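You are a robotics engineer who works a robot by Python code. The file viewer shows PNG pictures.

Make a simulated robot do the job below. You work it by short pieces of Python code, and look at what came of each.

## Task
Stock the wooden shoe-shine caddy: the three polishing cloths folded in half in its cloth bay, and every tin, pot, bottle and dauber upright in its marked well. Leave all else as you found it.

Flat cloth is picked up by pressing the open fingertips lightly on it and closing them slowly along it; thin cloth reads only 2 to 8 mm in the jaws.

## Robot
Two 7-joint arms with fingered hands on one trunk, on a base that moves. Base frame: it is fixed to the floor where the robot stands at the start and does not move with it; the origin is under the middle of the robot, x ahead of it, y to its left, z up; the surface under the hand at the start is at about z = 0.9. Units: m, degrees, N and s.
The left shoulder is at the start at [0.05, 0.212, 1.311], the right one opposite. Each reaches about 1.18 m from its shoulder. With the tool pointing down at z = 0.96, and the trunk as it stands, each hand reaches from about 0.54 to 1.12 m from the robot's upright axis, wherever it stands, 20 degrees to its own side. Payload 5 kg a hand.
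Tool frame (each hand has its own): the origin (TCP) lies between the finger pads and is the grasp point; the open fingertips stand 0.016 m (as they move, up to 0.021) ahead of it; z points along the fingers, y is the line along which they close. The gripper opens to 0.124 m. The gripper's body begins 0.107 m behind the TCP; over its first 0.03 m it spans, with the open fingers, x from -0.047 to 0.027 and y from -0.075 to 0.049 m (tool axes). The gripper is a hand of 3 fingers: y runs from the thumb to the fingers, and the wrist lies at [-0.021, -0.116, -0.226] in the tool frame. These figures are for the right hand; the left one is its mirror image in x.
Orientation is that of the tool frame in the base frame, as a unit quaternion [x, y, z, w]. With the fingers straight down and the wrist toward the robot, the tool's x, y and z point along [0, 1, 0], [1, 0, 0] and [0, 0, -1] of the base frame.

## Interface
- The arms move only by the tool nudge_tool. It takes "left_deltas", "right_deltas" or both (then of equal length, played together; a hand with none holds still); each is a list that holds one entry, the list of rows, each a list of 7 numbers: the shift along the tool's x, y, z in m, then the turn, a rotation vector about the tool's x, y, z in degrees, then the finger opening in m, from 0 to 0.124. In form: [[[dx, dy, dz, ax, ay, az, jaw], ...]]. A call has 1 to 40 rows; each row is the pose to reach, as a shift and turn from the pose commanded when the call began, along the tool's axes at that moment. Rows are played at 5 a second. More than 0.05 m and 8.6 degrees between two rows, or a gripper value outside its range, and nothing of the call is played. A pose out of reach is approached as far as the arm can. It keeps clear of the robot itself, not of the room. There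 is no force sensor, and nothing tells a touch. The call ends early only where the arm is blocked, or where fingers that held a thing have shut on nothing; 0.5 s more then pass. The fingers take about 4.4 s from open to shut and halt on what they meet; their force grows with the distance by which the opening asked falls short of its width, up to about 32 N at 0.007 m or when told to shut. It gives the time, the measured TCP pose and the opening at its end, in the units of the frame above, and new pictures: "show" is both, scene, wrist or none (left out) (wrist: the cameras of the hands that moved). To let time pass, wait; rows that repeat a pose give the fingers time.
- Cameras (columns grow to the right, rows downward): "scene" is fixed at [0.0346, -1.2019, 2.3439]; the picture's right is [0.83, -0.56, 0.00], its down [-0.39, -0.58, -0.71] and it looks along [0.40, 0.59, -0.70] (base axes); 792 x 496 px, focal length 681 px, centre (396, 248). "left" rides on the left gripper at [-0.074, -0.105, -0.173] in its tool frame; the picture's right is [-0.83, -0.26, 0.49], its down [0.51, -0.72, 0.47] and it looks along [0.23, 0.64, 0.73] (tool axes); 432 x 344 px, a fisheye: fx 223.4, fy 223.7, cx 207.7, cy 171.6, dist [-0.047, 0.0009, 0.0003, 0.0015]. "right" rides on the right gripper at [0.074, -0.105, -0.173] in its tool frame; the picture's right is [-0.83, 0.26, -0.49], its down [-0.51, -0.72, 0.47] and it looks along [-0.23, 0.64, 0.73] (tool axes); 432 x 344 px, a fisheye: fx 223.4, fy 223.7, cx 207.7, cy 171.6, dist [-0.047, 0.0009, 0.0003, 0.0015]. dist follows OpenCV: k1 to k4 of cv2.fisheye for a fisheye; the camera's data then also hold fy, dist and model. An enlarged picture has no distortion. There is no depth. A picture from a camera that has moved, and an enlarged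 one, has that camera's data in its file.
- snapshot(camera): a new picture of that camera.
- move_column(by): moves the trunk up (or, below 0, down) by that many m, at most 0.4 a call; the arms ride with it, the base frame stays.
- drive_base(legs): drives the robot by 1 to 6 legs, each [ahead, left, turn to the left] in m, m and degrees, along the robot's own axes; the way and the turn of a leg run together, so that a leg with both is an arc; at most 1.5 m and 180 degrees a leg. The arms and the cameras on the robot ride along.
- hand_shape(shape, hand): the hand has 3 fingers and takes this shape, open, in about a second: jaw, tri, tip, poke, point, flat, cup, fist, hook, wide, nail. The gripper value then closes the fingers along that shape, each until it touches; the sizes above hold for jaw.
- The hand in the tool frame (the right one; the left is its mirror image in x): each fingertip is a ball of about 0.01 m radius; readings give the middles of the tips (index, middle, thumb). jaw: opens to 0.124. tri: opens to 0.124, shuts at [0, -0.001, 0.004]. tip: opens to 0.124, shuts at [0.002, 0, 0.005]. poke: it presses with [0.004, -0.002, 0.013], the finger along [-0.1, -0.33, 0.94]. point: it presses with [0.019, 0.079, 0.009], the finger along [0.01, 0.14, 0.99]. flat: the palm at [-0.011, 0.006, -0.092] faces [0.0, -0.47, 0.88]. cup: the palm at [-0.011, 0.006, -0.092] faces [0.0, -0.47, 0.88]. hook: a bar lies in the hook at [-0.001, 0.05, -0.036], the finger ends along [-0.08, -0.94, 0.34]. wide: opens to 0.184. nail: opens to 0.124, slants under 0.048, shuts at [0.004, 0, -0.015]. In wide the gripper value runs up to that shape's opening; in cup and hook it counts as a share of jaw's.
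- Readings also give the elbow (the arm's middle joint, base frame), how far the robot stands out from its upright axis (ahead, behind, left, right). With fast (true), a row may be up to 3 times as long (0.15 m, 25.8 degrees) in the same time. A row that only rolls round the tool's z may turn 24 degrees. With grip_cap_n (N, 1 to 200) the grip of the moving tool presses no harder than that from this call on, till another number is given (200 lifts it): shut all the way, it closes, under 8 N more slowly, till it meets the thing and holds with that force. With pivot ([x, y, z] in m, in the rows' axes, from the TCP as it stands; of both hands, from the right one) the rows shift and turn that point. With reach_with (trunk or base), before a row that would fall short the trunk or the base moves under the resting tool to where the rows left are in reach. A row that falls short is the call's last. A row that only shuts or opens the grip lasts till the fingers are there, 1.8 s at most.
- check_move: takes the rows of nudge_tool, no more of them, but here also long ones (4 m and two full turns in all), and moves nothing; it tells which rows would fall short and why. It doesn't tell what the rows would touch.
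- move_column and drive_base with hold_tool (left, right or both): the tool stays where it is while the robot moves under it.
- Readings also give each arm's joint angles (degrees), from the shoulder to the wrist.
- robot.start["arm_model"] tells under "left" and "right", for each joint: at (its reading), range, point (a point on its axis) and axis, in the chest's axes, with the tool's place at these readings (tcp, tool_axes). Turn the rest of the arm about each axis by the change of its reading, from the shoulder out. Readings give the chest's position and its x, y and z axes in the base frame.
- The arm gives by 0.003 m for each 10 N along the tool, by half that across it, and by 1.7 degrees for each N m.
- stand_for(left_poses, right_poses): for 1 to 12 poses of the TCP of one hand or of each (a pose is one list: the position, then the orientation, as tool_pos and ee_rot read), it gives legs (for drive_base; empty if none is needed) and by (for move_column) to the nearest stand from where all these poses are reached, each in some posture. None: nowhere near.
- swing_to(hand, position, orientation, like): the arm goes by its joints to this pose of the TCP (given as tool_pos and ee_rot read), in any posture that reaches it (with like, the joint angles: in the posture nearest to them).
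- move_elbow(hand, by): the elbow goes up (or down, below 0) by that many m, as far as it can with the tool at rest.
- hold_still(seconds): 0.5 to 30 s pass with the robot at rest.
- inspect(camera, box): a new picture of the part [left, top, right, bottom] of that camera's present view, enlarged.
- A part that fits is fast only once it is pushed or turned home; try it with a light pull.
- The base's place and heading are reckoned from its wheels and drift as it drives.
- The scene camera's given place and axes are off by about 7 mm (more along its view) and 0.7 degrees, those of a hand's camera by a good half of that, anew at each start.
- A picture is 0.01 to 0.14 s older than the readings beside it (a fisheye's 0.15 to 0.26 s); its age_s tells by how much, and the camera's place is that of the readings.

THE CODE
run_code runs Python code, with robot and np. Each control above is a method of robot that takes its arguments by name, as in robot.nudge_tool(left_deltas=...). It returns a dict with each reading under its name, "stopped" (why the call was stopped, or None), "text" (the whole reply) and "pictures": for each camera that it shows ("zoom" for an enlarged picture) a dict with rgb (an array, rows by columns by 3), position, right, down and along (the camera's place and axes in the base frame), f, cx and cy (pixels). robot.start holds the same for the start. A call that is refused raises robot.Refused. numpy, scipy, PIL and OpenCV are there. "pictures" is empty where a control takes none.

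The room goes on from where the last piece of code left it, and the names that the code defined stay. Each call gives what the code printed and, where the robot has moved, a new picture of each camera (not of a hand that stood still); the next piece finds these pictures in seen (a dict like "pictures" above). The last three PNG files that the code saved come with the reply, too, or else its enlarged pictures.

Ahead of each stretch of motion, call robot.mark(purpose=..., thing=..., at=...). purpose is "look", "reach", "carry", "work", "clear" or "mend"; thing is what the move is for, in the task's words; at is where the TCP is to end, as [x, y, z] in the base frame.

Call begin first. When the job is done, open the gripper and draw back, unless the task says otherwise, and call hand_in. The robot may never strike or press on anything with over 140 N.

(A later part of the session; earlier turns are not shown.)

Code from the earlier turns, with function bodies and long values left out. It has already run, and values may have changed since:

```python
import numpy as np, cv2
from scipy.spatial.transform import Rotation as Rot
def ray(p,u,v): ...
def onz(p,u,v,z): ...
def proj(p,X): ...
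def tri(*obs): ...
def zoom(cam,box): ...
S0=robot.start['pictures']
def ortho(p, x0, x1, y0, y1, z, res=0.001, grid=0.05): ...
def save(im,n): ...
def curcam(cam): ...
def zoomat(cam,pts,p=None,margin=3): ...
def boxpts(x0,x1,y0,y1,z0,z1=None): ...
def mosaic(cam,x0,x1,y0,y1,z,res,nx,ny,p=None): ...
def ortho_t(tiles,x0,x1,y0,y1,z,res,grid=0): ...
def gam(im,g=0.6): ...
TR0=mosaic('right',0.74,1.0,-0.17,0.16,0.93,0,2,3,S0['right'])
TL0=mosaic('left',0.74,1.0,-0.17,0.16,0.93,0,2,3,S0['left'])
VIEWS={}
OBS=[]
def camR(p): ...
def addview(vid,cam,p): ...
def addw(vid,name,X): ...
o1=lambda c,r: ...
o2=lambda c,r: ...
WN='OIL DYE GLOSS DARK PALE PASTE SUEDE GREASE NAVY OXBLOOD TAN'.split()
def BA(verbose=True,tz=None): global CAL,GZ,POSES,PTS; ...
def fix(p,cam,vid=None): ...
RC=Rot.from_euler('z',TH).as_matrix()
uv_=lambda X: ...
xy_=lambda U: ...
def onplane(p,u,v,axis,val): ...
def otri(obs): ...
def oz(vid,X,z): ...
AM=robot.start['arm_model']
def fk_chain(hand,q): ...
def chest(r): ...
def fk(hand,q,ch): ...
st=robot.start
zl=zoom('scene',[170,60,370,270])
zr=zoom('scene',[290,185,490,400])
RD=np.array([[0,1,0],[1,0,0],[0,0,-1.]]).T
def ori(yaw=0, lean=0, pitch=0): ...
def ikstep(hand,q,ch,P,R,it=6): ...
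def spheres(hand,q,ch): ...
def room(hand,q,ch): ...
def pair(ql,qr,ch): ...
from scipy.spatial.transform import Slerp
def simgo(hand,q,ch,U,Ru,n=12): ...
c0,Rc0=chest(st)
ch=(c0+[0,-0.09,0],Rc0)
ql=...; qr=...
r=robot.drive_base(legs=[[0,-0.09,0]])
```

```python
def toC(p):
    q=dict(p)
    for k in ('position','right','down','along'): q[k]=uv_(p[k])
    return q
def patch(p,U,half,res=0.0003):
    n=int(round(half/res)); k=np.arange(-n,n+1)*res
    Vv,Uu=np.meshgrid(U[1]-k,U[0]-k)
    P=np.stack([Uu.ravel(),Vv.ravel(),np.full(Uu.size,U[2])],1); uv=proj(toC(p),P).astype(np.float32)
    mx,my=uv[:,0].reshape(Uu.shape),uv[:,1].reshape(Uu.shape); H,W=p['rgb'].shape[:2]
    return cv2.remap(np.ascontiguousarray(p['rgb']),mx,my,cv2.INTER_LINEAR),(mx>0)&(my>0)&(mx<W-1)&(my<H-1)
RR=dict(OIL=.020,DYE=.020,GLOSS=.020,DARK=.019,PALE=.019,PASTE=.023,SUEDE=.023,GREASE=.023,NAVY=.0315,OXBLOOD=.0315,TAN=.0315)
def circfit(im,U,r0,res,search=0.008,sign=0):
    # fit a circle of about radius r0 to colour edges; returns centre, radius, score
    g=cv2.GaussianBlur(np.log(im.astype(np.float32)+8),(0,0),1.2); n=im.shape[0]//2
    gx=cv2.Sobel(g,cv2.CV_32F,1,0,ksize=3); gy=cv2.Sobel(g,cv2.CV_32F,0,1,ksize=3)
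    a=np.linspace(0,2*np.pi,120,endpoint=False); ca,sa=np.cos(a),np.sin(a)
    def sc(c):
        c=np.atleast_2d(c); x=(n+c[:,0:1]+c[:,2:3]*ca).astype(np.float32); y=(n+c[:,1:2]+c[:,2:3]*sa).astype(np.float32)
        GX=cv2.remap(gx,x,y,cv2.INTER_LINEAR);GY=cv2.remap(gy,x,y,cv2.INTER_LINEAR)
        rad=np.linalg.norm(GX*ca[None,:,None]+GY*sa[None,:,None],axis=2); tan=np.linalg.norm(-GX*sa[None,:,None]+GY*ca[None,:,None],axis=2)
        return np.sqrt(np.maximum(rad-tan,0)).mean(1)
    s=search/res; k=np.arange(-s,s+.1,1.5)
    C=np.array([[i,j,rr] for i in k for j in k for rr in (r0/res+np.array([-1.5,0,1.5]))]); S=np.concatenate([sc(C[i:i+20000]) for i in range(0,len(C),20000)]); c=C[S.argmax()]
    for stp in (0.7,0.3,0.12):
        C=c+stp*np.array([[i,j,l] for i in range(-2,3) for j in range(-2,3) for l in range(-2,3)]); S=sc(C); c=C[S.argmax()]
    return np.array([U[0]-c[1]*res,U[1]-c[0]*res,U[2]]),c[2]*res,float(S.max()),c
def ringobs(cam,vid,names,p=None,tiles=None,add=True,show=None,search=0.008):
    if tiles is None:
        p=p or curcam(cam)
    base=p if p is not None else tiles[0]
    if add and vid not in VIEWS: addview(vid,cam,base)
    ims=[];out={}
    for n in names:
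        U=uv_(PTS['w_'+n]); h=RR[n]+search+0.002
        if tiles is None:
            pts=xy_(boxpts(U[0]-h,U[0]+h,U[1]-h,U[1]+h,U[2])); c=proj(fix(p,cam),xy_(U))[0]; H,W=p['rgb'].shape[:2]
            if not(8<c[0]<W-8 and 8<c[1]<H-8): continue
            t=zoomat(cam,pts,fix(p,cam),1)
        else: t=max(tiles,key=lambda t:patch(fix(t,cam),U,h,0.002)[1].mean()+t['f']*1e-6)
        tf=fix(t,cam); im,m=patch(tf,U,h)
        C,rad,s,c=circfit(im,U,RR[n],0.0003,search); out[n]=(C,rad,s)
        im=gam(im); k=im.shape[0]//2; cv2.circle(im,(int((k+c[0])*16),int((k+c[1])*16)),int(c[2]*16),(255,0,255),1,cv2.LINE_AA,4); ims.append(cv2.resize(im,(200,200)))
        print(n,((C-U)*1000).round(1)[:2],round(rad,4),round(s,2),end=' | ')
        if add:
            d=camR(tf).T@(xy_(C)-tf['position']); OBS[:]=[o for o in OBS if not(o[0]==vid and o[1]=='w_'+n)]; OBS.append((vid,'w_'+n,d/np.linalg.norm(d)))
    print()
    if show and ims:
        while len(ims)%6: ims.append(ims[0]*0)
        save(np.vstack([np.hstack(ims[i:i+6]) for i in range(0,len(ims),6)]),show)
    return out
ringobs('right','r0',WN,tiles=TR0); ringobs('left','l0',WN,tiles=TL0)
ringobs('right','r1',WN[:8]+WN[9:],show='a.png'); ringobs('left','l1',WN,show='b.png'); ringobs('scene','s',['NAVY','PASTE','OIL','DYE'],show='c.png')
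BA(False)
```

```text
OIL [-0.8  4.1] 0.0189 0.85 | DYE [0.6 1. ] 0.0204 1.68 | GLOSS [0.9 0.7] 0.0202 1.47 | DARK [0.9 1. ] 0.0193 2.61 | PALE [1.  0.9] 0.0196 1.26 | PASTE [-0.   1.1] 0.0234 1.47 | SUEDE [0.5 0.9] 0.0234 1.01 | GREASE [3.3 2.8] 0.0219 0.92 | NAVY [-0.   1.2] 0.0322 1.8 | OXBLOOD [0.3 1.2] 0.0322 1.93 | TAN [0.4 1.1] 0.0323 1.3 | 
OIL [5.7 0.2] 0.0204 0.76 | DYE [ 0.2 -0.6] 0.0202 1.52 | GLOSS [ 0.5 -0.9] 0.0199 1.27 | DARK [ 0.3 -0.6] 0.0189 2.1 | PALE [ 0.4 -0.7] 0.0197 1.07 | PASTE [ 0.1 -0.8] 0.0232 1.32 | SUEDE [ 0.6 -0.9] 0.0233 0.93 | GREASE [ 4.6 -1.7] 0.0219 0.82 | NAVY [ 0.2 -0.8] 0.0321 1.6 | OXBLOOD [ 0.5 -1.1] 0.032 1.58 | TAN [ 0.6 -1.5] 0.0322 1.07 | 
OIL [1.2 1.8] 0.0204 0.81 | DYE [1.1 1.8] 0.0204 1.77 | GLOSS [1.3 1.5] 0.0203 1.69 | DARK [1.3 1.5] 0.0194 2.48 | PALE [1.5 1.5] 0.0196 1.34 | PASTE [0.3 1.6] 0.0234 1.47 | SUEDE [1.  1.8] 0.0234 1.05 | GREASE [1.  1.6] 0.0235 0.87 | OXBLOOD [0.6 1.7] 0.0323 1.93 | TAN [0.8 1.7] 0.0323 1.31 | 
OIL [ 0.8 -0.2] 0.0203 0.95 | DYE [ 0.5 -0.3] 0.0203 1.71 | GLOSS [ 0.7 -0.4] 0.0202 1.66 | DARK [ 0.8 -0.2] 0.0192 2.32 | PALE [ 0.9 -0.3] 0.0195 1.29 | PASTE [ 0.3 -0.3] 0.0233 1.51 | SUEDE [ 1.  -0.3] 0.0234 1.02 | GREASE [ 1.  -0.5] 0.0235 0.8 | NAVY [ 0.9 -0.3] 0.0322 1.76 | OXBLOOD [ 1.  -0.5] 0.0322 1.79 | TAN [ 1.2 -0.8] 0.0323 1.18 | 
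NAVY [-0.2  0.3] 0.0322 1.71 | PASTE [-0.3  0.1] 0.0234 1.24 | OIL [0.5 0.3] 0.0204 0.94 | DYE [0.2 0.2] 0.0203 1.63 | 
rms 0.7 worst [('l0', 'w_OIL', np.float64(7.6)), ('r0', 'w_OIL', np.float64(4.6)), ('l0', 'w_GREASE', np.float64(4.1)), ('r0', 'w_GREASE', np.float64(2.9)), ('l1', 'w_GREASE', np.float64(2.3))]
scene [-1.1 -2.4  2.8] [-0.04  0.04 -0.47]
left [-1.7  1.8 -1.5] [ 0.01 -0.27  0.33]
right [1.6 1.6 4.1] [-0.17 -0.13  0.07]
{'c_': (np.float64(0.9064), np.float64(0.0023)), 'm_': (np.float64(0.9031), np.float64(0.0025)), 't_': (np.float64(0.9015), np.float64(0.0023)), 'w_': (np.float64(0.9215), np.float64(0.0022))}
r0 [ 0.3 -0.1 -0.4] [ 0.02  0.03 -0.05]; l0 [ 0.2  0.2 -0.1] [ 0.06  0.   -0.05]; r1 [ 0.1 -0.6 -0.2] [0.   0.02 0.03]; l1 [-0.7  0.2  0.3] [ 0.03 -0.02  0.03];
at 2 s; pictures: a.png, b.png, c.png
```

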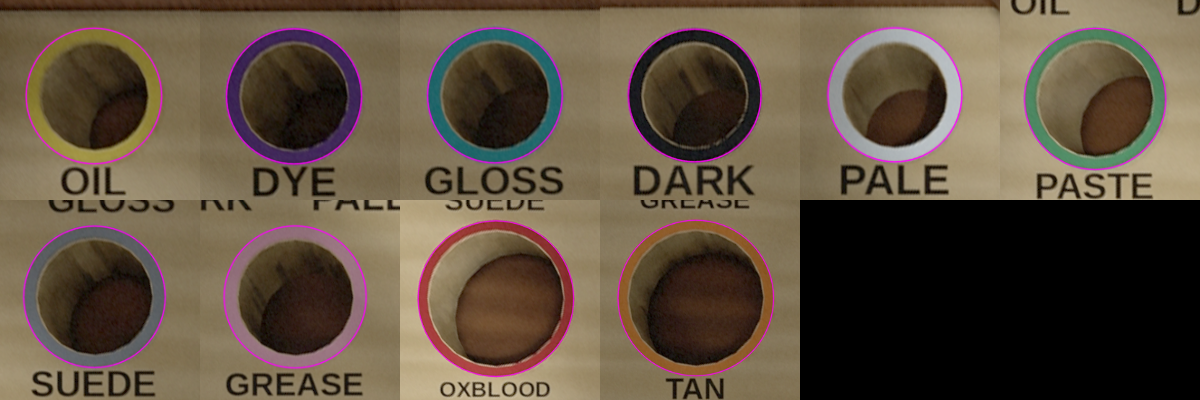

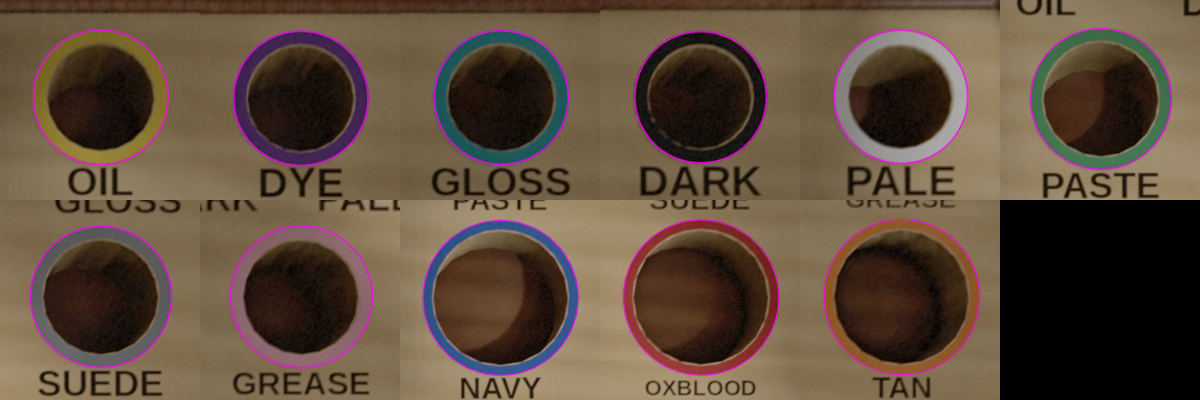

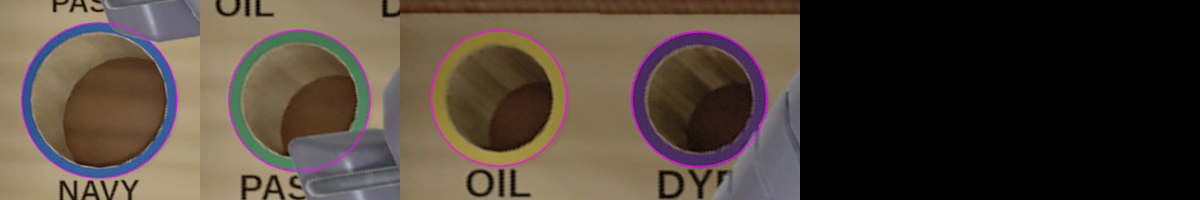

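```python
OBS[:]=[o for o in OBS if not(o[0] in('l0','r0') and o[1] in('w_OIL','w_GREASE'))]
for k in RR: RR[k]={.020:.0203,.019:.0193,.023:.0234,.0315:.0322}[RR[k]]
BA(False)
def top(cam,u0,u1,v0,v1,z,res=0.0006,n=(2,2),grid=0.05,g=0.7,p=None):
    p=p or curcam(cam); pf=fix(p,cam); T=[]
    for i in range(n[0]):
        for j in range(n[1]):
            a=np.linspace(u0,u1,n[0]+1); b=np.linspace(v0,v1,n[1]+1)
            try: T.append(toC(fix(zoomat(cam,xy_(boxpts(a[i],a[i+1],b[j],b[j+1],z)),pf),cam)))
            except Exception as e: pass
    return gam(ortho_t(T,u0,u1,v0,v1,z,res,grid),g)
save(top('scene',0.43,0.77,-0.5,0.36,0.906,n=(1,3)),'a.png')
from scipy.interpolate import PchipInterpolator
CMD={}; LAST=r
def sync(r,hands=('left','right')):
    for h in hands: CMD[h]=[uv_(r[h+'_tool_pos']),RC.T@Rot.from_quat(r[h+'_ee_rot']).as_matrix(),r[h+'_width']]
sync(r); CMD['left'][2]=CMD['right'][2]=0.124
def plan(wps,speed=0.035,turn=7.0,n=None,ease=True,jawstep=0.0075):
    # wps: hand -> list of (U,R,jaw); same count for both hands; returns hand -> list of poses
    W={h:[tuple(CMD[h])]+[(np.array(w[0],float),w[1],w[2]) for w in l] for h,l in wps.items()}
    m=len(next(iter(W.values()))); d=np.zeros(m-1)
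    for h,l in W.items():
        for i in range(m-1):
            d[i]=max(d[i],np.linalg.norm(l[i+1][0]-l[i][0])/speed,np.degrees(Rot.from_matrix(l[i][1].T@l[i+1][1]).magnitude())/turn,abs(l[i+1][2]-l[i][2])/jawstep,0.05)
    s=np.r_[0,np.cumsum(d)]; N=n or int(np.ceil(s[-1]*(1.2 if ease else 1)))+(1 if ease else 0)
    while True:
        t=np.linspace(0,1,N+1)
        if ease:
            tt=np.linspace(0,1,400); v=np.minimum(1,0.25+np.minimum(tt,1-tt)/0.25); c=np.r_[0,np.cumsum((v[1:]+v[:-1])/2)]; t=np.interp(t,tt,c/c[-1])
        out={};ok=True
        for h,l in W.items():
            P=PchipInterpolator(s,np.array([w[0] for w in l]))(t*s[-1]); J=PchipInterpolator(s,[w[2] for w in l])(t*s[-1])
            rv=PchipInterpolator(s,np.array([Rot.from_matrix(l[0][1].T@w[1]).as_rotvec() for w in l]))(t*s[-1]); R=Rot.from_rotvec(rv)
            if np.linalg.norm(np.diff(P,axis=0),axis=1).max()>0.049 or np.degrees((R[:-1].inv()*R[1:]).magnitude().max())>8.4: ok=False
            out[h]=[(P[i],l[0][1]@R[i].as_matrix(),float(np.clip(J[i],0,0.184))) for i in range(1,N+1)]
        if ok: return out
        N+=1
def rows(h,poses):
    P0,R0,_=CMD[h]
    return [[*map(float,R0.T@(np.array(P)-P0)),*map(float,Rot.from_matrix(R0.T@R).as_rotvec(degrees=True)),round(float(j),5)] for P,R,j in poses]
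def check(pl):
    r=robot.check_move(**{h+'_deltas':[rows(h,p[:40])] for h,p in pl.items()}); print(r['text'])
def simul(pl):
    ch=chest(LAST); q={h:LAST[h+'_joint angles'] for h in ('left','right')}; worst={}
    for i in range(len(next(iter(pl.values())))):
        for h,p in pl.items():
            q[h],e=ikstep(h,q[h],ch,xy_(p[i][0]),RC@p[i][1])
            for k,v in list(room(h,q[h],ch).items())+[('err',(-round(float(e),3),''))]:
                if (h[0],k) not in worst or v[0]<worst[h[0],k][0]: worst[h[0],k]=(*v,i)
        v=pair(q['left'],q['right'],ch)
        if 'pair' not in worst or v[0]<worst['pair'][0]: worst['pair']=(*v,i)
    print('rows',i+1,{k:v for k,v in worst.items() if v[0]<(0.06 if k[1]!='err' else 0)},{h:np.round(q[h]).tolist() for h in pl})
def rep(r,hands):
    for h in hands:
        U=uv_(r[h+'_tool_pos']); R=RC.T@Rot.from_quat(r[h+'_ee_rot']).as_matrix()
        print(h,'U',U.round(4),'err mm',((U-CMD[h][0])*1000).round(1),'deg',Rot.from_matrix(R@CMD[h][1].T).as_rotvec(degrees=True).round(1),'w',r[h+'_width'],'q',r[h+'_joint angles'],'elbow',uv_(r[h+'_elbow']).round(3))
        print('   tips',r[h+'_fingertips'],'z',[round(float((U+R@np.array(t))[2]-0.01),4) for t in r[h+'_fingertips']])
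TIPLOG=[]
def play(pl,quiet=False,**kw):
    global LAST
    n=len(next(iter(pl.values())))
    for i in range(0,n,40):
        r=robot.nudge_tool(**{h+'_deltas':[rows(h,p[i:i+40])] for h,p in pl.items()},**kw); LAST=r
        for h,p in pl.items(): CMD[h]=list(p[i:i+40][-1]); TIPLOG.append((h,r[h+'_shape'],r[h+'_width'],r[h+'_fingertips']))
        if r['stopped']: print('STOPPED',r['stopped']); break
    extra=[l for l in r['text'].split('\n') if l.split(':')[0] not in r]
    if extra: print('TEXT',extra)
    if not quiet: print('t',r['time_s'],'chest',r['chest position']); rep(r,pl)
    return r
OL=ori(6,5,0); OR=ori(20,1,0)
pl=plan({'left':[([.5985,.018,.945],OL,.055)],'right':[([.595,-.162,.945],OR,.055)]})
simul(pl); check(pl)
```

```text
rms 0.35 worst [('l0', 't_seam', np.float64(1.7)), ('s', 'navyT', np.float64(1.3)), ('r0', 't_seam', np.float64(1.0)), ('s', 'oxT', np.float64(0.9)), ('s', 'm_FR', np.float64(0.8))]
scene [-0.4 -1.7  1.6] [-0.03  0.03 -0.49]
left [-2.   1.9 -1.3] [ 0.03 -0.22  0.34]
right [1.5 1.6 4. ] [-0.18 -0.12  0.06]
{'c_': (np.float64(0.9062), np.float64(0.0023)), 'm_': (np.float64(0.9028), np.float64(0.0024)), 't_': (np.float64(0.9015), np.float64(0.0023)), 'w_': (np.float64(0.9214), np.float64(0.0022))}
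r0 [ 0.3 -0.2 -0.2] [ 0.02  0.02 -0.  ]; l0 [0.1 0.4 0.2] [ 0.05  0.01 -0.02]; r1 [ 0.  -0.5 -0.4] [ 0.    0.03 -0.01]; l1 [-0.5  0.1  0. ] [ 0.03 -0.02 -0.02]; 
rows 14 {('l', 'top'): (0.015, 'fore', 4), 'pair': (0.01, 'cam', 'cam', 13)} {'left': [32.0, 3.0, -11.0, 130.0, -13.0, -108.0, 14.0], 'right': [67.0, 38.0, -60.0, 123.0, -143.0, 80.0, -135.0]}
every row is in reach
left fingertips at the last pose, as now bent (base frame): [[0.665, 0.087, 0.94], [0.659, 0.112, 0.941], [0.523, 0.066, 0.943]]
right fingertips at the last pose, as now bent (base frame): [[0.668, -0.059, 0.941], [0.68, -0.081, 0.94], [0.544, -0.13, 0.943]]
at 2 s; pictures: scene, a.png
```

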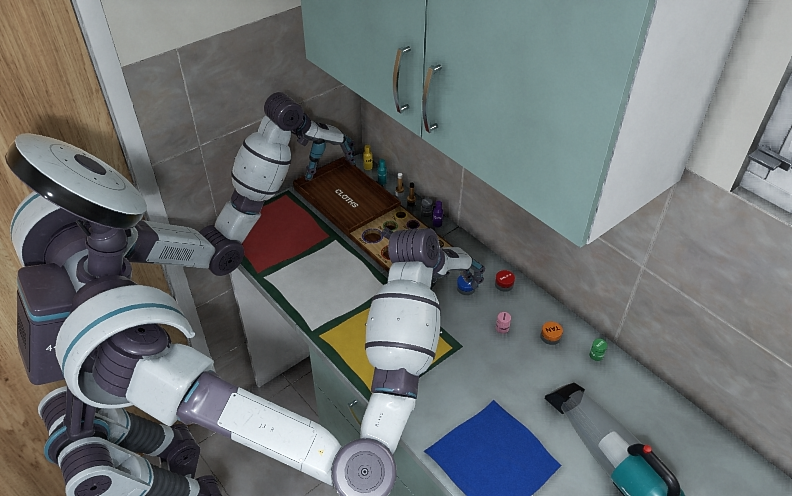

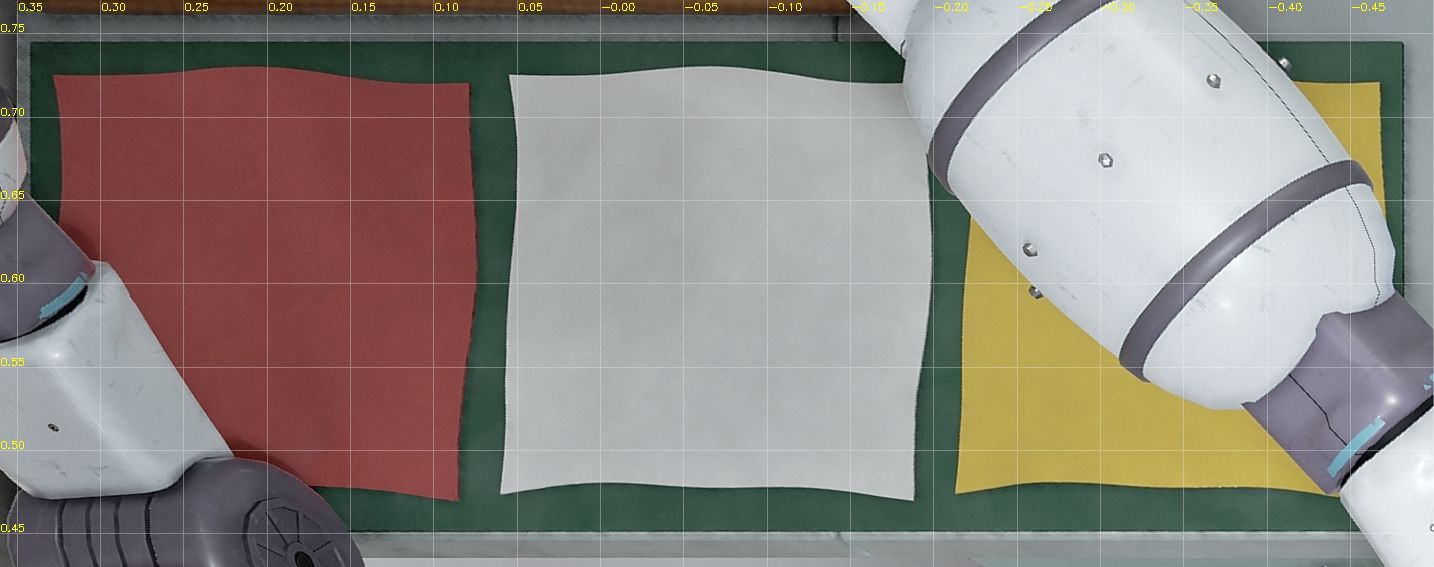

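```python
pl=plan({'left':[([.66,.07,1.07],ori(0,3,0),.09),([.601,.018,.945],OL,.055)],'right':[([.63,-.27,1.07],ori(10,0,0),.09),([.597,-.162,.945],OR,.055)]},jawstep=0.006)
simul(pl)
robot.mark(purpose='reach',thing='white polishing cloth',at=xy_([.601,.018,.925]).tolist())
r=play(pl)
```

```text
rows 16 {('l', 'side'): (-0.022, 'elbow', 9), ('l', 'top'): (0.018, 'upper', 2), 'pair': (0.01, 'cam', 'cam', 15)} {'left': [40.0, 26.0, -27.0, 130.0, 6.0, -109.0, 42.0], 'right': [68.0, 38.0, -61.0, 123.0, -143.0, 80.0, -135.0]}
STOPPED stopped in row 13 (left hand): the arm was blocked; the commanded pose is now the measured one
t 5.7 chest [0.0324, -0.0901, 1.3173]
left U [0.6338 0.0438 1.0407] err mm [32.8 25.8 95.7] deg [-1.  -0.6 -4.1] w 0.0362 q [48.5, 24.8, -18.5, 129.4, 14.5, -115.3, 32.8] elbow [0.323 0.28  0.942]
   tips [[-0.0072, 0.0191, 0.0025], [0.0153, 0.03, 0.0018], [-0.0019, -0.0079, -0.0019]] z [1.0279, 1.0302, 1.0324]
right U [ 0.6161 -0.2244  1.0289] err mm [ 19.1 -62.4  83.9] deg [-1.  -0.2 -5.8] w 0.0362 q [73.8, 41.8, -55.3, 124.2, -135.5, 86.2, -133.8] elbow [ 0.301 -0.634  1.106]
   tips [[0.0087, 0.0199, 0.0015], [-0.0149, 0.0301, 0.0032], [0.0022, -0.0101, -0.0025]] z [1.0174, 1.0157, 1.0214]
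at 6 s; pictures: scene, right, left
```

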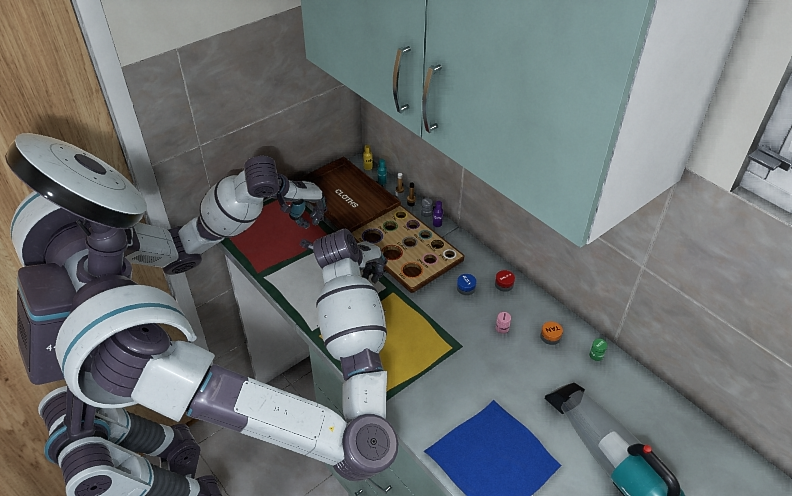

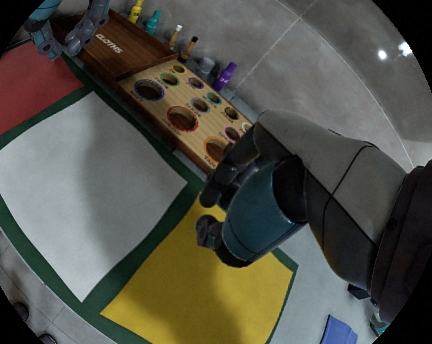

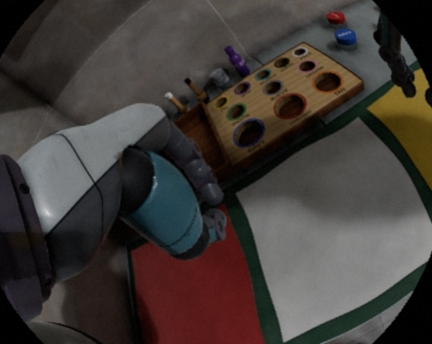

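```python
print(r['text'])
sync(r)
ch=chest(r); q0=np.array(r['left_joint angles']); print(room('left',q0,ch))
qt,e=ikstep('left',[31,1,-9,130,-13,-108,11],ch,xy_([.601,.018,.955]),RC@OL,30); print(qt.round(1),e)
for t in np.linspace(0,1,6):
    q=q0+(qt-q0)*t; p,R,pts,_=fk('left',q,ch); print(uv_(p).round(3),uv_(pts[3]).round(3),room('left',q,ch)['side'],room('left',q,ch)['top'],pair(q,r['right_joint angles'],ch))
z=zoom('scene',[140,150,340,290])
```

```text
time_s: 5.7
left_tool_pos: [0.6257, 0.1103, 1.0407]
left_ee_rot: [0.656, 0.754, 0.026, -0.023]
left_width: 0.0362
left_shape: jaw
left_fingertips: [[-0.0072, 0.0191, 0.0025], [0.0153, 0.03, 0.0018], [-0.0019, -0.0079, -0.0019]]
left_joint angles: [48.5, 24.8, -18.5, 129.4, 14.5, -115.3, 32.8]
left_elbow: [0.2919, 0.3122, 0.9418]
right_tool_pos: [0.6363, -0.1583, 1.0289]
right_ee_rot: [0.572, 0.821, -0.001, 0.0]
right_width: 0.0362
right_shape: jaw
right_fingertips: [[0.0087, 0.0199, 0.0015], [-0.0149, 0.0301, 0.0032], [0.0022, -0.0101, -0.0025]]
right_joint angles: [73.8, 41.8, -55.3, 124.2, -135.5, 86.2, -133.8]
right_elbow: [0.3659, -0.5988, 1.106]
left joints allow a turn about the tool's z of: [240.0, 0.0]
right joints allow a turn about the tool's z of: [310.0, -30.0]
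trunk travel left (down, up): [-0.498, 0.065]
robot x, y, heading: [-0.0006, -0.0898, -0.1]
stands out: [0.72, 0.26, 0.49, 0.6]
chest position: [0.0324, -0.0901, 1.3173]
chest axes: [[0.9406, -0.0014, -0.3395], [0.0016, 1.0, 0.0004], [0.3395, -0.0009, 0.9406]]
stopped in row 13 (left hand): the arm was blocked; the commanded pose is now the measured one
{'side': (-0.003, 'elbow'), 'back': (0.364, 'hand'), 'cab': (0.226, 'wrist'), 'top': (0.048, 'fore')}
[  32.8    0.9   -9.6  130.2  -14.7 -108.7   11.5] 4.2298380008663645e-07
[0.634 0.044 1.04 ] [0.323 0.279 0.942] (-0.003, 'elbow') (0.048, 'fore') (0.087, 'cam', 'cam')
[0.632 0.032 1.025] [0.305 0.245 0.917] (0.031, 'elbow') (0.045, 'fore') (0.077, 'cam', 'cam')
[0.629 0.024 1.01 ] [0.284 0.21  0.895] (0.065, 'elbow') (0.055, 'fore') (0.07, 'cam', 'cam')
[0.623 0.019 0.993] [0.26  0.174 0.876] (0.1, 'elbow') (0.062, 'fore') (0.067, 'cam', 'cam')
[0.614 0.017 0.975] [0.233 0.138 0.862] (0.136, 'elbow') (0.07, 'fore') (0.07, 'cam', 'cam')
[0.601 0.018 0.955] [0.205 0.102 0.852] (0.171, 'elbow') (0.072, 'hand') (0.076, 'cam', 'cam')
at 6 s; pictures: 097_zoom.png
```

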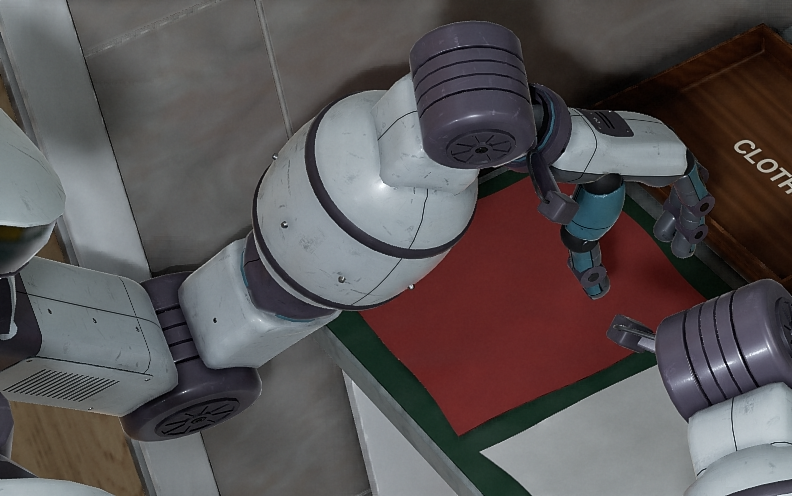

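```python
def quatC(R): return Rot.from_matrix(RC@R).as_quat().tolist()
robot.mark(purpose='mend',thing='left elbow off the wall, on to the white cloth',at=xy_([.601,.018,.955]).tolist())
r=robot.swing_to(hand='left',position=xy_([.601,.018,.955]).tolist(),orientation=quatC(OL),like=qt.tolist()); LAST=r
print(r['stopped']); CMD['left']=[np.array([.601,.018,.955]),OL,r['left_width']]; rep(r,['left','right'])
def simul(pl,lim=0.008):
    ch=chest(LAST); q={h:LAST[h+'_joint angles'] for h in ('left','right')}; worst={}
    for i in range(len(next(iter(pl.values())))):
        for h,p in pl.items():
            q[h],e=ikstep(h,q[h],ch,xy_(p[i][0]),RC@p[i][1]); rg=np.array(AM[h]['range']); mg=np.minimum(q[h]-rg[:,0],rg[:,1]-q[h])
            for k,v in list(room(h,q[h],ch).items())+[('err',(-round(float(e),3),'')),('lim',(round(float(mg.min()),1),'j%d'%(mg.argmin()+1)))]:
                if (h[0],k) not in worst or v[0]<worst[h[0],k][0]: worst[h[0],k]=(*v,i)
        v=pair(q['left'],q['right'],ch)
        if 'pair' not in worst or v[0]<worst['pair'][0]: worst['pair']=(*v,i)
    print('rows',i+1,{k:v for k,v in worst.items() if v[0]<{'err':0,'lim':10}.get(k[1],0.06)},{h:np.round(q[h]).tolist() for h in pl})
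    return all(v[0]>={'err':-0.001,'lim':1.5,'a':0.0}.get(k[1],lim) for k,v in worst.items())
```

```text
stopped (left hand): the arm was blocked; the commanded pose is now the measured one
left U [0.6322 0.0383 1.0342] err mm [31.2 20.3 79.2] deg [-0.9 -0.6 -4. ] w 0.0624 q [48.7, 25.9, -20.6, 129.4, 14.7, -114.6, 34.9] elbow [0.323 0.287 0.945]
   tips [[-0.0075, 0.0421, 0.0045], [0.0153, 0.0423, 0.0045], [-0.0006, -0.0432, 0.0039]] z [1.0196, 1.0212, 1.0199]
right U [ 0.616  -0.2245  1.0288] err mm [-0.1 -0.1 -0.1] deg [-0.   0.  -0.1] w 0.0636 q [73.8, 41.8, -55.3, 124.2, -135.5, 86.1, -133.8] elbow [ 0.301 -0.634  1.106]
   tips [[0.0084, 0.0417, 0.005], [-0.0146, 0.0416, 0.0047], [0.0001, -0.0437, 0.0033]] z [1.0137, 1.014, 1.0156]
at 7 s; pictures: scene, right, left
```

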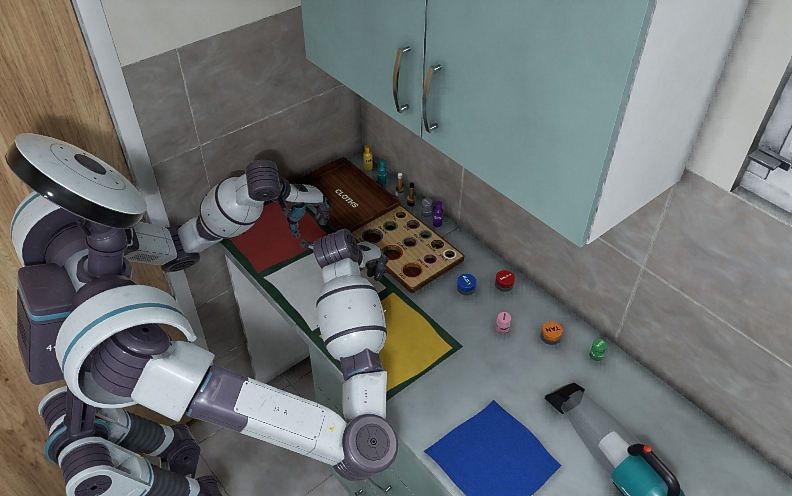

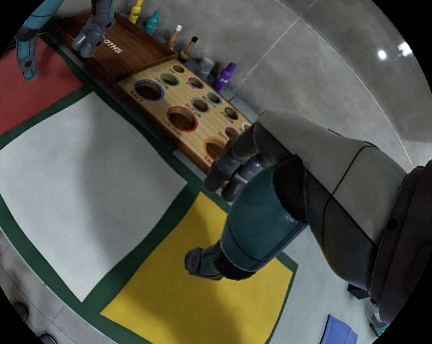

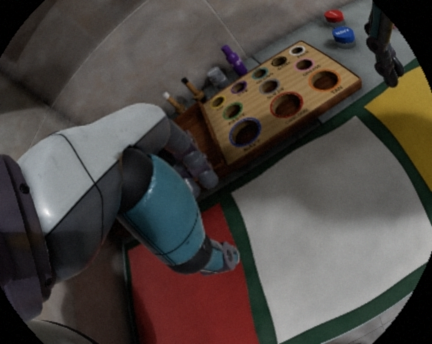

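```python
print(r['text']); sync(r)
z=zoom('scene',[120,190,260,290])
for nm,U,R in (('fwd',[.72,.04,1.04],ori(0,4,0)),('fwd pitch',[.70,.03,1.03],ori(0,4,15)),('target',[.601,.018,.93],OL)):
    pl=plan({'left':[(U,R,.06)]}); print(nm); print(simul(pl)); check(pl)
print(robot.stand_for(left_poses=[xy_([.601,.018,.92]).tolist()+quatC(OL),xy_([.6,.285,.92]).tolist()+quatC(OL),xy_([.6,-.25,.92]).tolist()+quatC(OL),xy_([.9,.27,.93]).tolist()+quatC(OL)])['text'])
```

```text
time_s: 7.4
left_tool_pos: [0.6247, 0.1046, 1.0342]
left_ee_rot: [0.655, 0.755, 0.027, -0.024]
left_width: 0.0624
left_shape: jaw
left_fingertips: [[-0.0075, 0.0421, 0.0045], [0.0153, 0.0423, 0.0045], [-0.0006, -0.0432, 0.0039]]
left_joint angles: [48.7, 25.9, -20.6, 129.4, 14.7, -114.6, 34.9]
left_elbow: [0.2912, 0.319, 0.9451]
right_tool_pos: [0.6362, -0.1584, 1.0288]
right_ee_rot: [0.572, 0.82, -0.001, 0.0]
right_width: 0.0636
right_shape: jaw
right_fingertips: [[0.0084, 0.0417, 0.005], [-0.0146, 0.0416, 0.0047], [0.0001, -0.0437, 0.0033]]
right_joint angles: [73.8, 41.8, -55.3, 124.2, -135.5, 86.1, -133.8]
right_elbow: [0.3659, -0.5988, 1.106]
trunk travel left (down, up): [-0.498, 0.065]
robot x, y, heading: [-0.0006, -0.0899, -0.1]
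stands out: [0.72, 0.26, 0.5, 0.6]
chest position: [0.0324, -0.09, 1.3174]
chest axes: [[0.9407, -0.0017, -0.3394], [0.0019, 1.0, 0.0003], [0.3394, -0.0009, 0.9407]]
stopped (left hand): the arm was blocked; the commanded pose is now the measured one
fwd
rows 5 {('l', 'side'): (-0.008, 'elbow', 0), ('l', 'top'): (0.043, 'upper', 4), ('l', 'lim'): (1.4, 'j6', 0)} {'left': [55.0, 25.0, -21.0, 116.0, 17.0, -108.0, 30.0]}
False
every row is in reach
left fingertips at the last pose, as now bent (base frame): [[0.754, 0.113, 1.035], [0.752, 0.135, 1.037], [0.669, 0.111, 1.036]]
fwd pitch
rows 4 {('l', 'side'): (-0.025, 'elbow', 3), ('l', 'top'): (0.05, 'fore', 0), ('l', 'lim'): (4.2, 'j6', 0)} {'left': [46.0, 28.0, -23.0, 126.0, 7.0, -95.0, 34.0]}
False
every row is in reach
left fingertips at the last pose, as now bent (base frame): [[0.735, 0.1, 1.036], [0.733, 0.123, 1.038], [0.652, 0.1, 1.015]]
target
rows 5 {('l', 'side'): (-0.012, 'elbow', 2), ('l', 'top'): (0.047, 'hand', 4), ('l', 'lim'): (1.4, 'j6', 0)} {'left': [38.0, 26.0, -27.0, 129.0, 5.0, -108.0, 41.0]}
False
every row is in reach
left fingertips at the last pose, as now bent (base frame): [[0.638, 0.083, 0.925], [0.633, 0.105, 0.927], [0.554, 0.073, 0.926]]
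legs: []
by: 0.0
at 7 s; pictures: scene, 100_zoom.png
```

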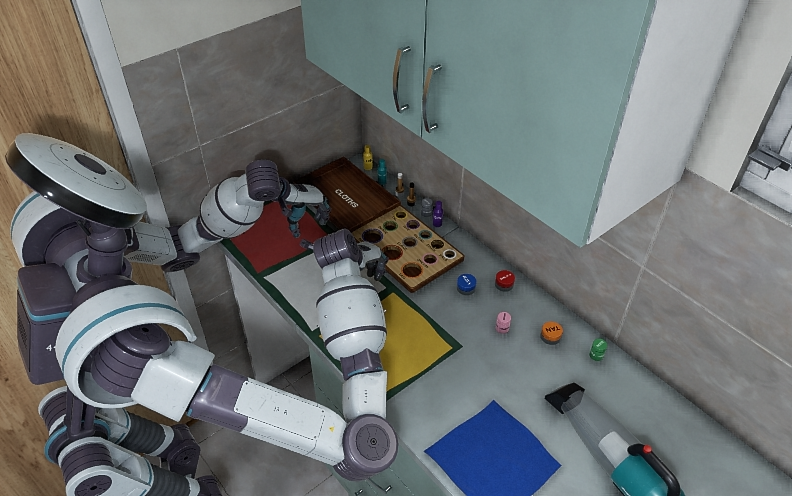

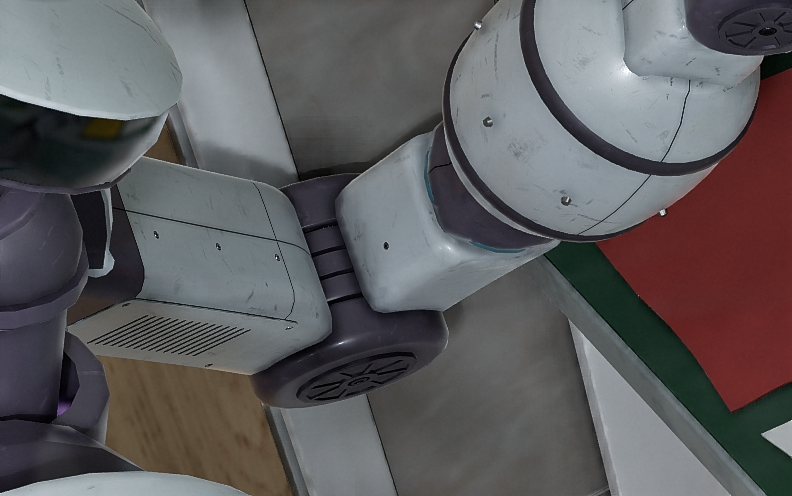

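```python
import time
cc,Rcc=chest(r); b0=np.array([r['robot x, y, heading'][0],r['robot x, y, heading'][1],0])
def stand(dx,dy,dh,dz=0):
    Rz=Rot.from_euler('z',dh,degrees=True).as_matrix(); return (b0+[dx,dy,dz]+Rz@(cc-b0),Rz@Rcc)
def evalstand(dx,dy,dh,seq,show=False):
    ch=stand(dx,dy,dh); ql,qr=r['left_joint angles'],r['right_joint angles']; out=[]
    for nm,u,v,z,pt in seq:
        ql,el=simgo('left',ql,ch,[u,v+.085,z],ori(6,5,pt),5); qr,er=simgo('right',qr,ch,[u,v-.095,z],ori(20,1,pt),5)
        rl=room('left',ql,ch); rr=room('right',qr,ch); eL=uv_(fk('left',ql,ch)[2][3]); eR=uv_(fk('right',qr,ch)[2][3])
        out.append((max(el,er),0.353-eL[1]-0.07,min(ql[3],qr[3]),max(ql[3],qr[3]),max(abs(ql[5]),abs(qr[5])),min(rl['top'][0],rr['top'][0]),min(ql[1],qr[1])))
        if show: print(nm,round(el,3),round(er,3),ql.round(),qr.round(),eL.round(2),eR.round(2),rl['side'],rl['top'],pair(ql,qr,ch))
    o=np.array(out); return 'err %.3f elbowroom %.3f j4 %.0f..%.0f j6 %.0f top %.3f j2 %.0f'%(o[:,0].max(),o[:,1].min(),o[:,2].min(),o[:,3].max(),o[:,4].max(),o[:,5].min(),o[:,6].min())
SEQ=[('white',.6,-.068,.92,0),('up',.64,0,1.06,8),('bay',.93,.185,1.05,8),('bay',.84,.185,.93,8),('red',.6,.2,.92,0),('up',.64,.19,1.06,8),('bay',.93,.185,1.05,8),('yel',.6,-.34,.92,0),('up',.62,-.28,1.06,8)]
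t0=time.time()
for dx,dy,dh in ((0,-.08,0),(0,-.1,15),(0,-.15,15),(-.04,-.12,15),(0,-.15,25),(-.03,-.15,25),(0,-.2,25),(0.03,-.22,25),(0,-.2,35)):
    print(dx,dy,dh,evalstand(dx,dy,dh,SEQ))
print(time.time()-t0)
```

```text
0 -0.08 0 err 0.000 elbowroom -0.127 j4 40..132 j6 114 top 0.029 j2 -17
0 -0.1 15 err 0.000 elbowroom -0.083 j4 57..133 j6 114 top 0.037 j2 0
0 -0.15 15 err 0.000 elbowroom -0.048 j4 46..133 j6 113 top 0.037 j2 -4
-0.04 -0.12 15 err 0.000 elbowroom -0.060 j4 40..127 j6 110 top 0.037 j2 -3
0 -0.15 25 err 0.000 elbowroom -0.025 j4 45..137 j6 109 top 0.037 j2 -3
-0.03 -0.15 25 err 0.000 elbowroom -0.019 j4 32..133 j6 107 top 0.037 j2 -4
0 -0.2 25 err 0.000 elbowroom 0.012 j4 35..137 j6 108 top 0.037 j2 1
0.03 -0.22 25 err 0.000 elbowroom 0.022 j4 43..140 j6 109 top 0.037 j2 3
0 -0.2 35 err 0.194 elbowroom 0.106 j4 5..141 j6 104 top -0.002 j2 -7
1.455498218536377
at 7 s; pictures: none, as the robot has not moved
```

```python
def swivel(hand,q,ch,dz,steps=40):
    q=np.array(q,float); P,R,pts,axs=fk(hand,q,ch); z0=pts[3][2]; rg=np.array(AM[hand]['range'])
    for _ in range(steps):
        p,Rt,pts,axs=fk(hand,q,ch); J=np.vstack([np.cross(axs,p-pts).T,0.3*axs.T]); nv=np.linalg.svd(J)[2][-1]
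        g=np.cross(axs[:3],pts[3]-pts[:3])[:,2]@nv[:3]
        if abs(g)<0.005 or (pts[3][2]-z0-dz)*np.sign(dz)>0: break
        q2=q+nv*np.sign(g*dz)*2
        if (q2<rg[:,0]).any() or (q2>rg[:,1]).any(): break
        q,_=ikstep(hand,q2,ch,P,R)
    return q
def evalstand(dx,dy,dh,seq,show=False,dz=-0.2):
    ch=stand(dx,dy,dh); ql,qr=r['left_joint angles'],r['right_joint angles']; out=[]
    for i,(nm,u,v,z,pt) in enumerate(seq):
        ql,el=simgo('left',ql,ch,[u,v+.085,z],ori(6,5,pt),5); qr,er=simgo('right',qr,ch,[u,v-.095,z],ori(20,1,pt),5)
        if i==0: ql=swivel('left',ql,ch,dz)
        rl=room('left',ql,ch); rr=room('right',qr,ch); eL=uv_(fk('left',ql,ch)[2][3]); eR=uv_(fk('right',qr,ch)[2][3])
        out.append((max(el,er),0.353-eL[1]-0.07,min(ql[3],qr[3]),max(ql[3],qr[3]),max(abs(ql[5]),abs(qr[5])),min(rl['top'][0],rr['top'][0]),min(ql[1],qr[1])))
        if show: print(nm,round(el,3),round(er,3),ql.round(),qr.round(),eL.round(2),eR.round(2),rl['side'],rl['top'],pair(ql,qr,ch))
    o=np.array(out); return 'err %.3f elbowroom %.3f j4 %.0f..%.0f j6 %.0f top %.3f j2 %.0f'%(o[:,0].max(),o[:,1].min(),o[:,2].min(),o[:,3].max(),o[:,4].max(),o[:,5].min(),o[:,6].min())
for dx,dy,dh in ((-.02,-.12,15),(-.02,-.15,18),(0,-.18,20),(0,-.2,22)):
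    print(dx,dy,dh,evalstand(dx,dy,dh,SEQ),'|',evalstand(dx,dy,dh,SEQ,dz=-0.04))
print(evalstand(0,-.18,20,SEQ,True,dz=-0.05))
# where the elbow and hands go on the way
for t in np.linspace(0,1,5):
    ch=stand(0,-.18*t,20*t); print(t,room('left',r['left_joint angles'],ch),uv_(fk('left',r['left_joint angles'],ch)[0]).round(3),uv_(fk('right',r['right_joint angles'],ch)[0]).round(3))
z=zoom('scene',[0,330,330,496])
```

```text
-0.02 -0.12 15 err 0.000 elbowroom 0.113 j4 47..130 j6 105 top 0.037 j2 -17 | err 0.000 elbowroom 0.021 j4 47..130 j6 110 top 0.037 j2 -7
-0.02 -0.15 18 err 0.000 elbowroom 0.131 j4 45..131 j6 104 top 0.037 j2 -17 | err 0.000 elbowroom 0.044 j4 45..131 j6 109 top 0.037 j2 -7
0 -0.18 20 err 0.000 elbowroom 0.153 j4 47..135 j6 105 top 0.037 j2 -17 | err 0.000 elbowroom 0.056 j4 47..135 j6 109 top 0.037 j2 -4
0 -0.2 22 err 0.000 elbowroom 0.166 j4 41..135 j6 104 top 0.037 j2 -17 | err 0.000 elbowroom 0.072 j4 41..135 j6 108 top 0.037 j2 -4
white 0.0 0.0 [ 39.   9. -15. 117.   4. -97.   8.] [  65.   38.  -61.  121. -153.   87. -119.] [0.14 0.06 0.87] [ 0.42 -0.65  1.04] (0.216, 'elbow') (0.037, 'hand') (0.008, 'cam', 'cam')
up 0.0 0.0 [  51.   11.   -9.  117.   11. -101.    4.] [  77.   29.  -58.  119. -152.   95. -120.] [0.21 0.1  0.93] [ 0.48 -0.57  1.09] (0.174, 'elbow') (0.121, 'fore') (0.013, 'cam', 'cam')
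bay 0.0 0.0 [ 84.  11.  -8.  47.  16. -66. -12.] [  94.   -0.  -59.   47. -149.   62. -142.] [0.38 0.14 1.14] [ 0.52 -0.32  1.2 ] (0.031, 'wrist') (0.171, 'hand') (0.013, 'cam', 'cam')
bay 0.0 0.0 [ 65.  14.  -5.  67.  17. -67. -11.] [  82.    5.  -63.   64. -158.   65. -130.] [0.29 0.14 1.01] [ 0.49 -0.37  1.1 ] (0.031, 'wrist') (0.051, 'hand') (0.013, 'cam', 'cam')
red 0.0 0.0 [ 42.  24.   4. 103.  24. -88.  -7.] [  74.    6.  -67.   94. -160.   90. -116.] [0.12 0.18 0.92] [ 0.46 -0.39  1.04] (0.014, 'wrist') (0.037, 'hand') (0.008, 'cam', 'cam')
up 0.0 0.0 [ 52.  23.   3. 106.  26. -93.  -5.] [  82.    7.  -63.   99. -159.   95. -119.] [0.18 0.2  0.96] [ 0.5  -0.39  1.1 ] (0.025, 'wrist') (0.155, 'fore') (0.013, 'cam', 'cam')
bay 0.0 0.0 [ 84.  11.  -9.  47.  17. -65. -11.] [  94.   -1.  -57.   47. -150.   63. -143.] [0.38 0.14 1.14] [ 0.51 -0.32  1.2 ] (0.031, 'wrist') (0.171, 'hand') (0.013, 'cam', 'cam')
yel 0.0 0.0 [  41.   -7.  -39.  111.  -16. -102.   24.] [  49.   74.  -47.  129. -139.   60. -128.] [ 0.18 -0.09  0.88] [ 0.27 -0.88  1.19] (0.338, 'upper') (0.037, 'hand') (0.008, 'cam', 'cam')
up 0.0 0.0 [  50.   -7.  -33.  119.  -13. -109.   18.] [  61.   68.  -41.  135. -135.   74. -127.] [ 0.25 -0.06  0.92] [ 0.32 -0.85  1.18] (0.336, 'elbow') (0.098, 'fore') (0.013, 'cam', 'cam')
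err 0.000 elbowroom 0.083 j4 47..135 j6 109 top 0.037 j2 -7
0.0 {'side': (-0.01, 'elbow'), 'back': (0.365, 'hand'), 'cab': (0.23, 'wrist'), 'top': (0.049, 'fore')} [0.632 0.038 1.034] [ 0.616 -0.224  1.029]
0.25 {'side': (0.007, 'elbow'), 'back': (0.384, 'hand'), 'cab': (0.245, 'wrist'), 'top': (0.076, 'fore')} [0.614 0.049 1.034] [ 0.621 -0.213  1.029]
0.5 {'side': (0.027, 'elbow'), 'back': (0.407, 'hand'), 'cab': (0.262, 'wrist'), 'top': (0.109, 'fore')} [0.591 0.058 1.034] [ 0.621 -0.202  1.029]
0.75 {'side': (0.05, 'elbow'), 'back': (0.436, 'hand'), 'cab': (0.284, 'wrist'), 'top': (0.146, 'fore')} [0.563 0.066 1.034] [ 0.616 -0.191  1.029]
1.0 {'side': (0.077, 'elbow'), 'back': (0.469, 'hand'), 'cab': (0.309, 'wrist'), 'top': (0.152, 'hand')} [0.531 0.071 1.034] [ 0.606 -0.18   1.029]
at 7 s; pictures: 106_zoom.png
```

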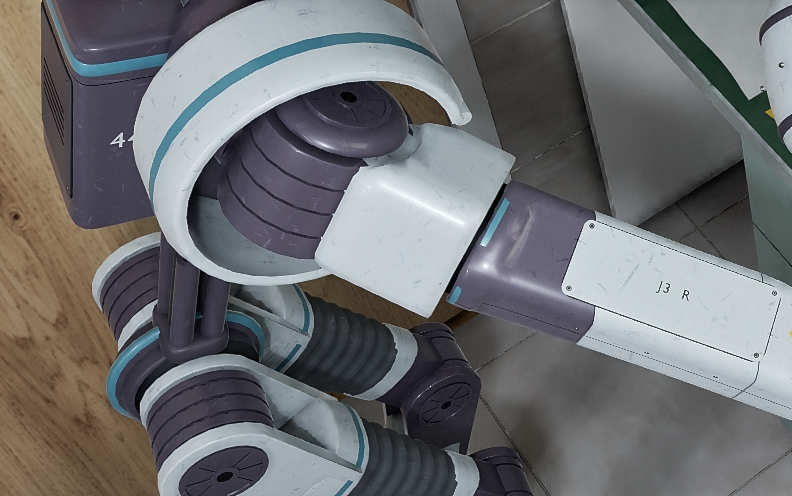

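```python
robot.mark(purpose='mend',thing='stand clear of the side wall for the cloths',at=xy_([0.53,0.07,1.034]).tolist())
r=robot.drive_base(legs=[[0,-0.04,0],[-0.024,-0.139,20]]); LAST=r; print(r['text']); sync(r); rep(r,['left','right'])
```

```text
time_s: 9.7
left_tool_pos: [0.5209, 0.1255, 1.0346]
left_ee_rot: [0.514, 0.857, 0.023, -0.028]
left_width: 0.0624
left_shape: jaw
left_fingertips: [[-0.0075, 0.0421, 0.0045], [0.0153, 0.0423, 0.0045], [-0.0006, -0.0432, 0.0039]]
left_joint angles: [48.6, 25.9, -20.5, 129.4, 14.7, -114.5, 34.9]
left_elbow: [0.1339, 0.213, 0.945]
right_tool_pos: [0.6218, -0.1174, 1.0291]
right_ee_rot: [0.42, 0.907, -0.001, 0.001]
right_width: 0.0636
right_shape: jaw
right_fingertips: [[0.0084, 0.0417, 0.005], [-0.0146, 0.0416, 0.0047], [0.0001, -0.0437, 0.0033]]
right_joint angles: [73.8, 41.8, -55.4, 124.2, -135.5, 86.2, -133.8]
right_elbow: [0.519, -0.623, 1.1059]
trunk travel left (down, up): [-0.498, 0.065]
robot x, y, heading: [-0.0004, -0.2678, 20.0]
stands out: [0.72, 0.26, 0.5, 0.6]
chest position: [0.0312, -0.2607, 1.3177]
chest axes: [[0.8843, 0.321, -0.3392], [-0.3409, 0.9401, 0.0009], [0.3191, 0.1148, 0.9407]]
left U [0.5312 0.07   1.0346] err mm [0. 0. 0.] deg [0. 0. 0.] w 0.0624 q [48.6, 25.9, -20.5, 129.4, 14.7, -114.5, 34.9] elbow [0.156 0.198 0.945]
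   tips [[-0.0075, 0.0421, 0.0045], [0.0153, 0.0423, 0.0045], [-0.0006, -0.0432, 0.0039]] z [1.02, 1.0217, 1.0202]
right U [ 0.606  -0.1822  1.0291] err mm [0. 0. 0.] deg [0. 0. 0.] w 0.0636 q [73.8, 41.8, -55.4, 124.2, -135.5, 86.2, -133.8] elbow [ 0.451 -0.674  1.106]
   tips [[0.0084, 0.0417, 0.005], [-0.0146, 0.0416, 0.0047], [0.0001, -0.0437, 0.0033]] z [1.014, 1.0144, 1.0158]
at 10 s; pictures: scene, right, left
```

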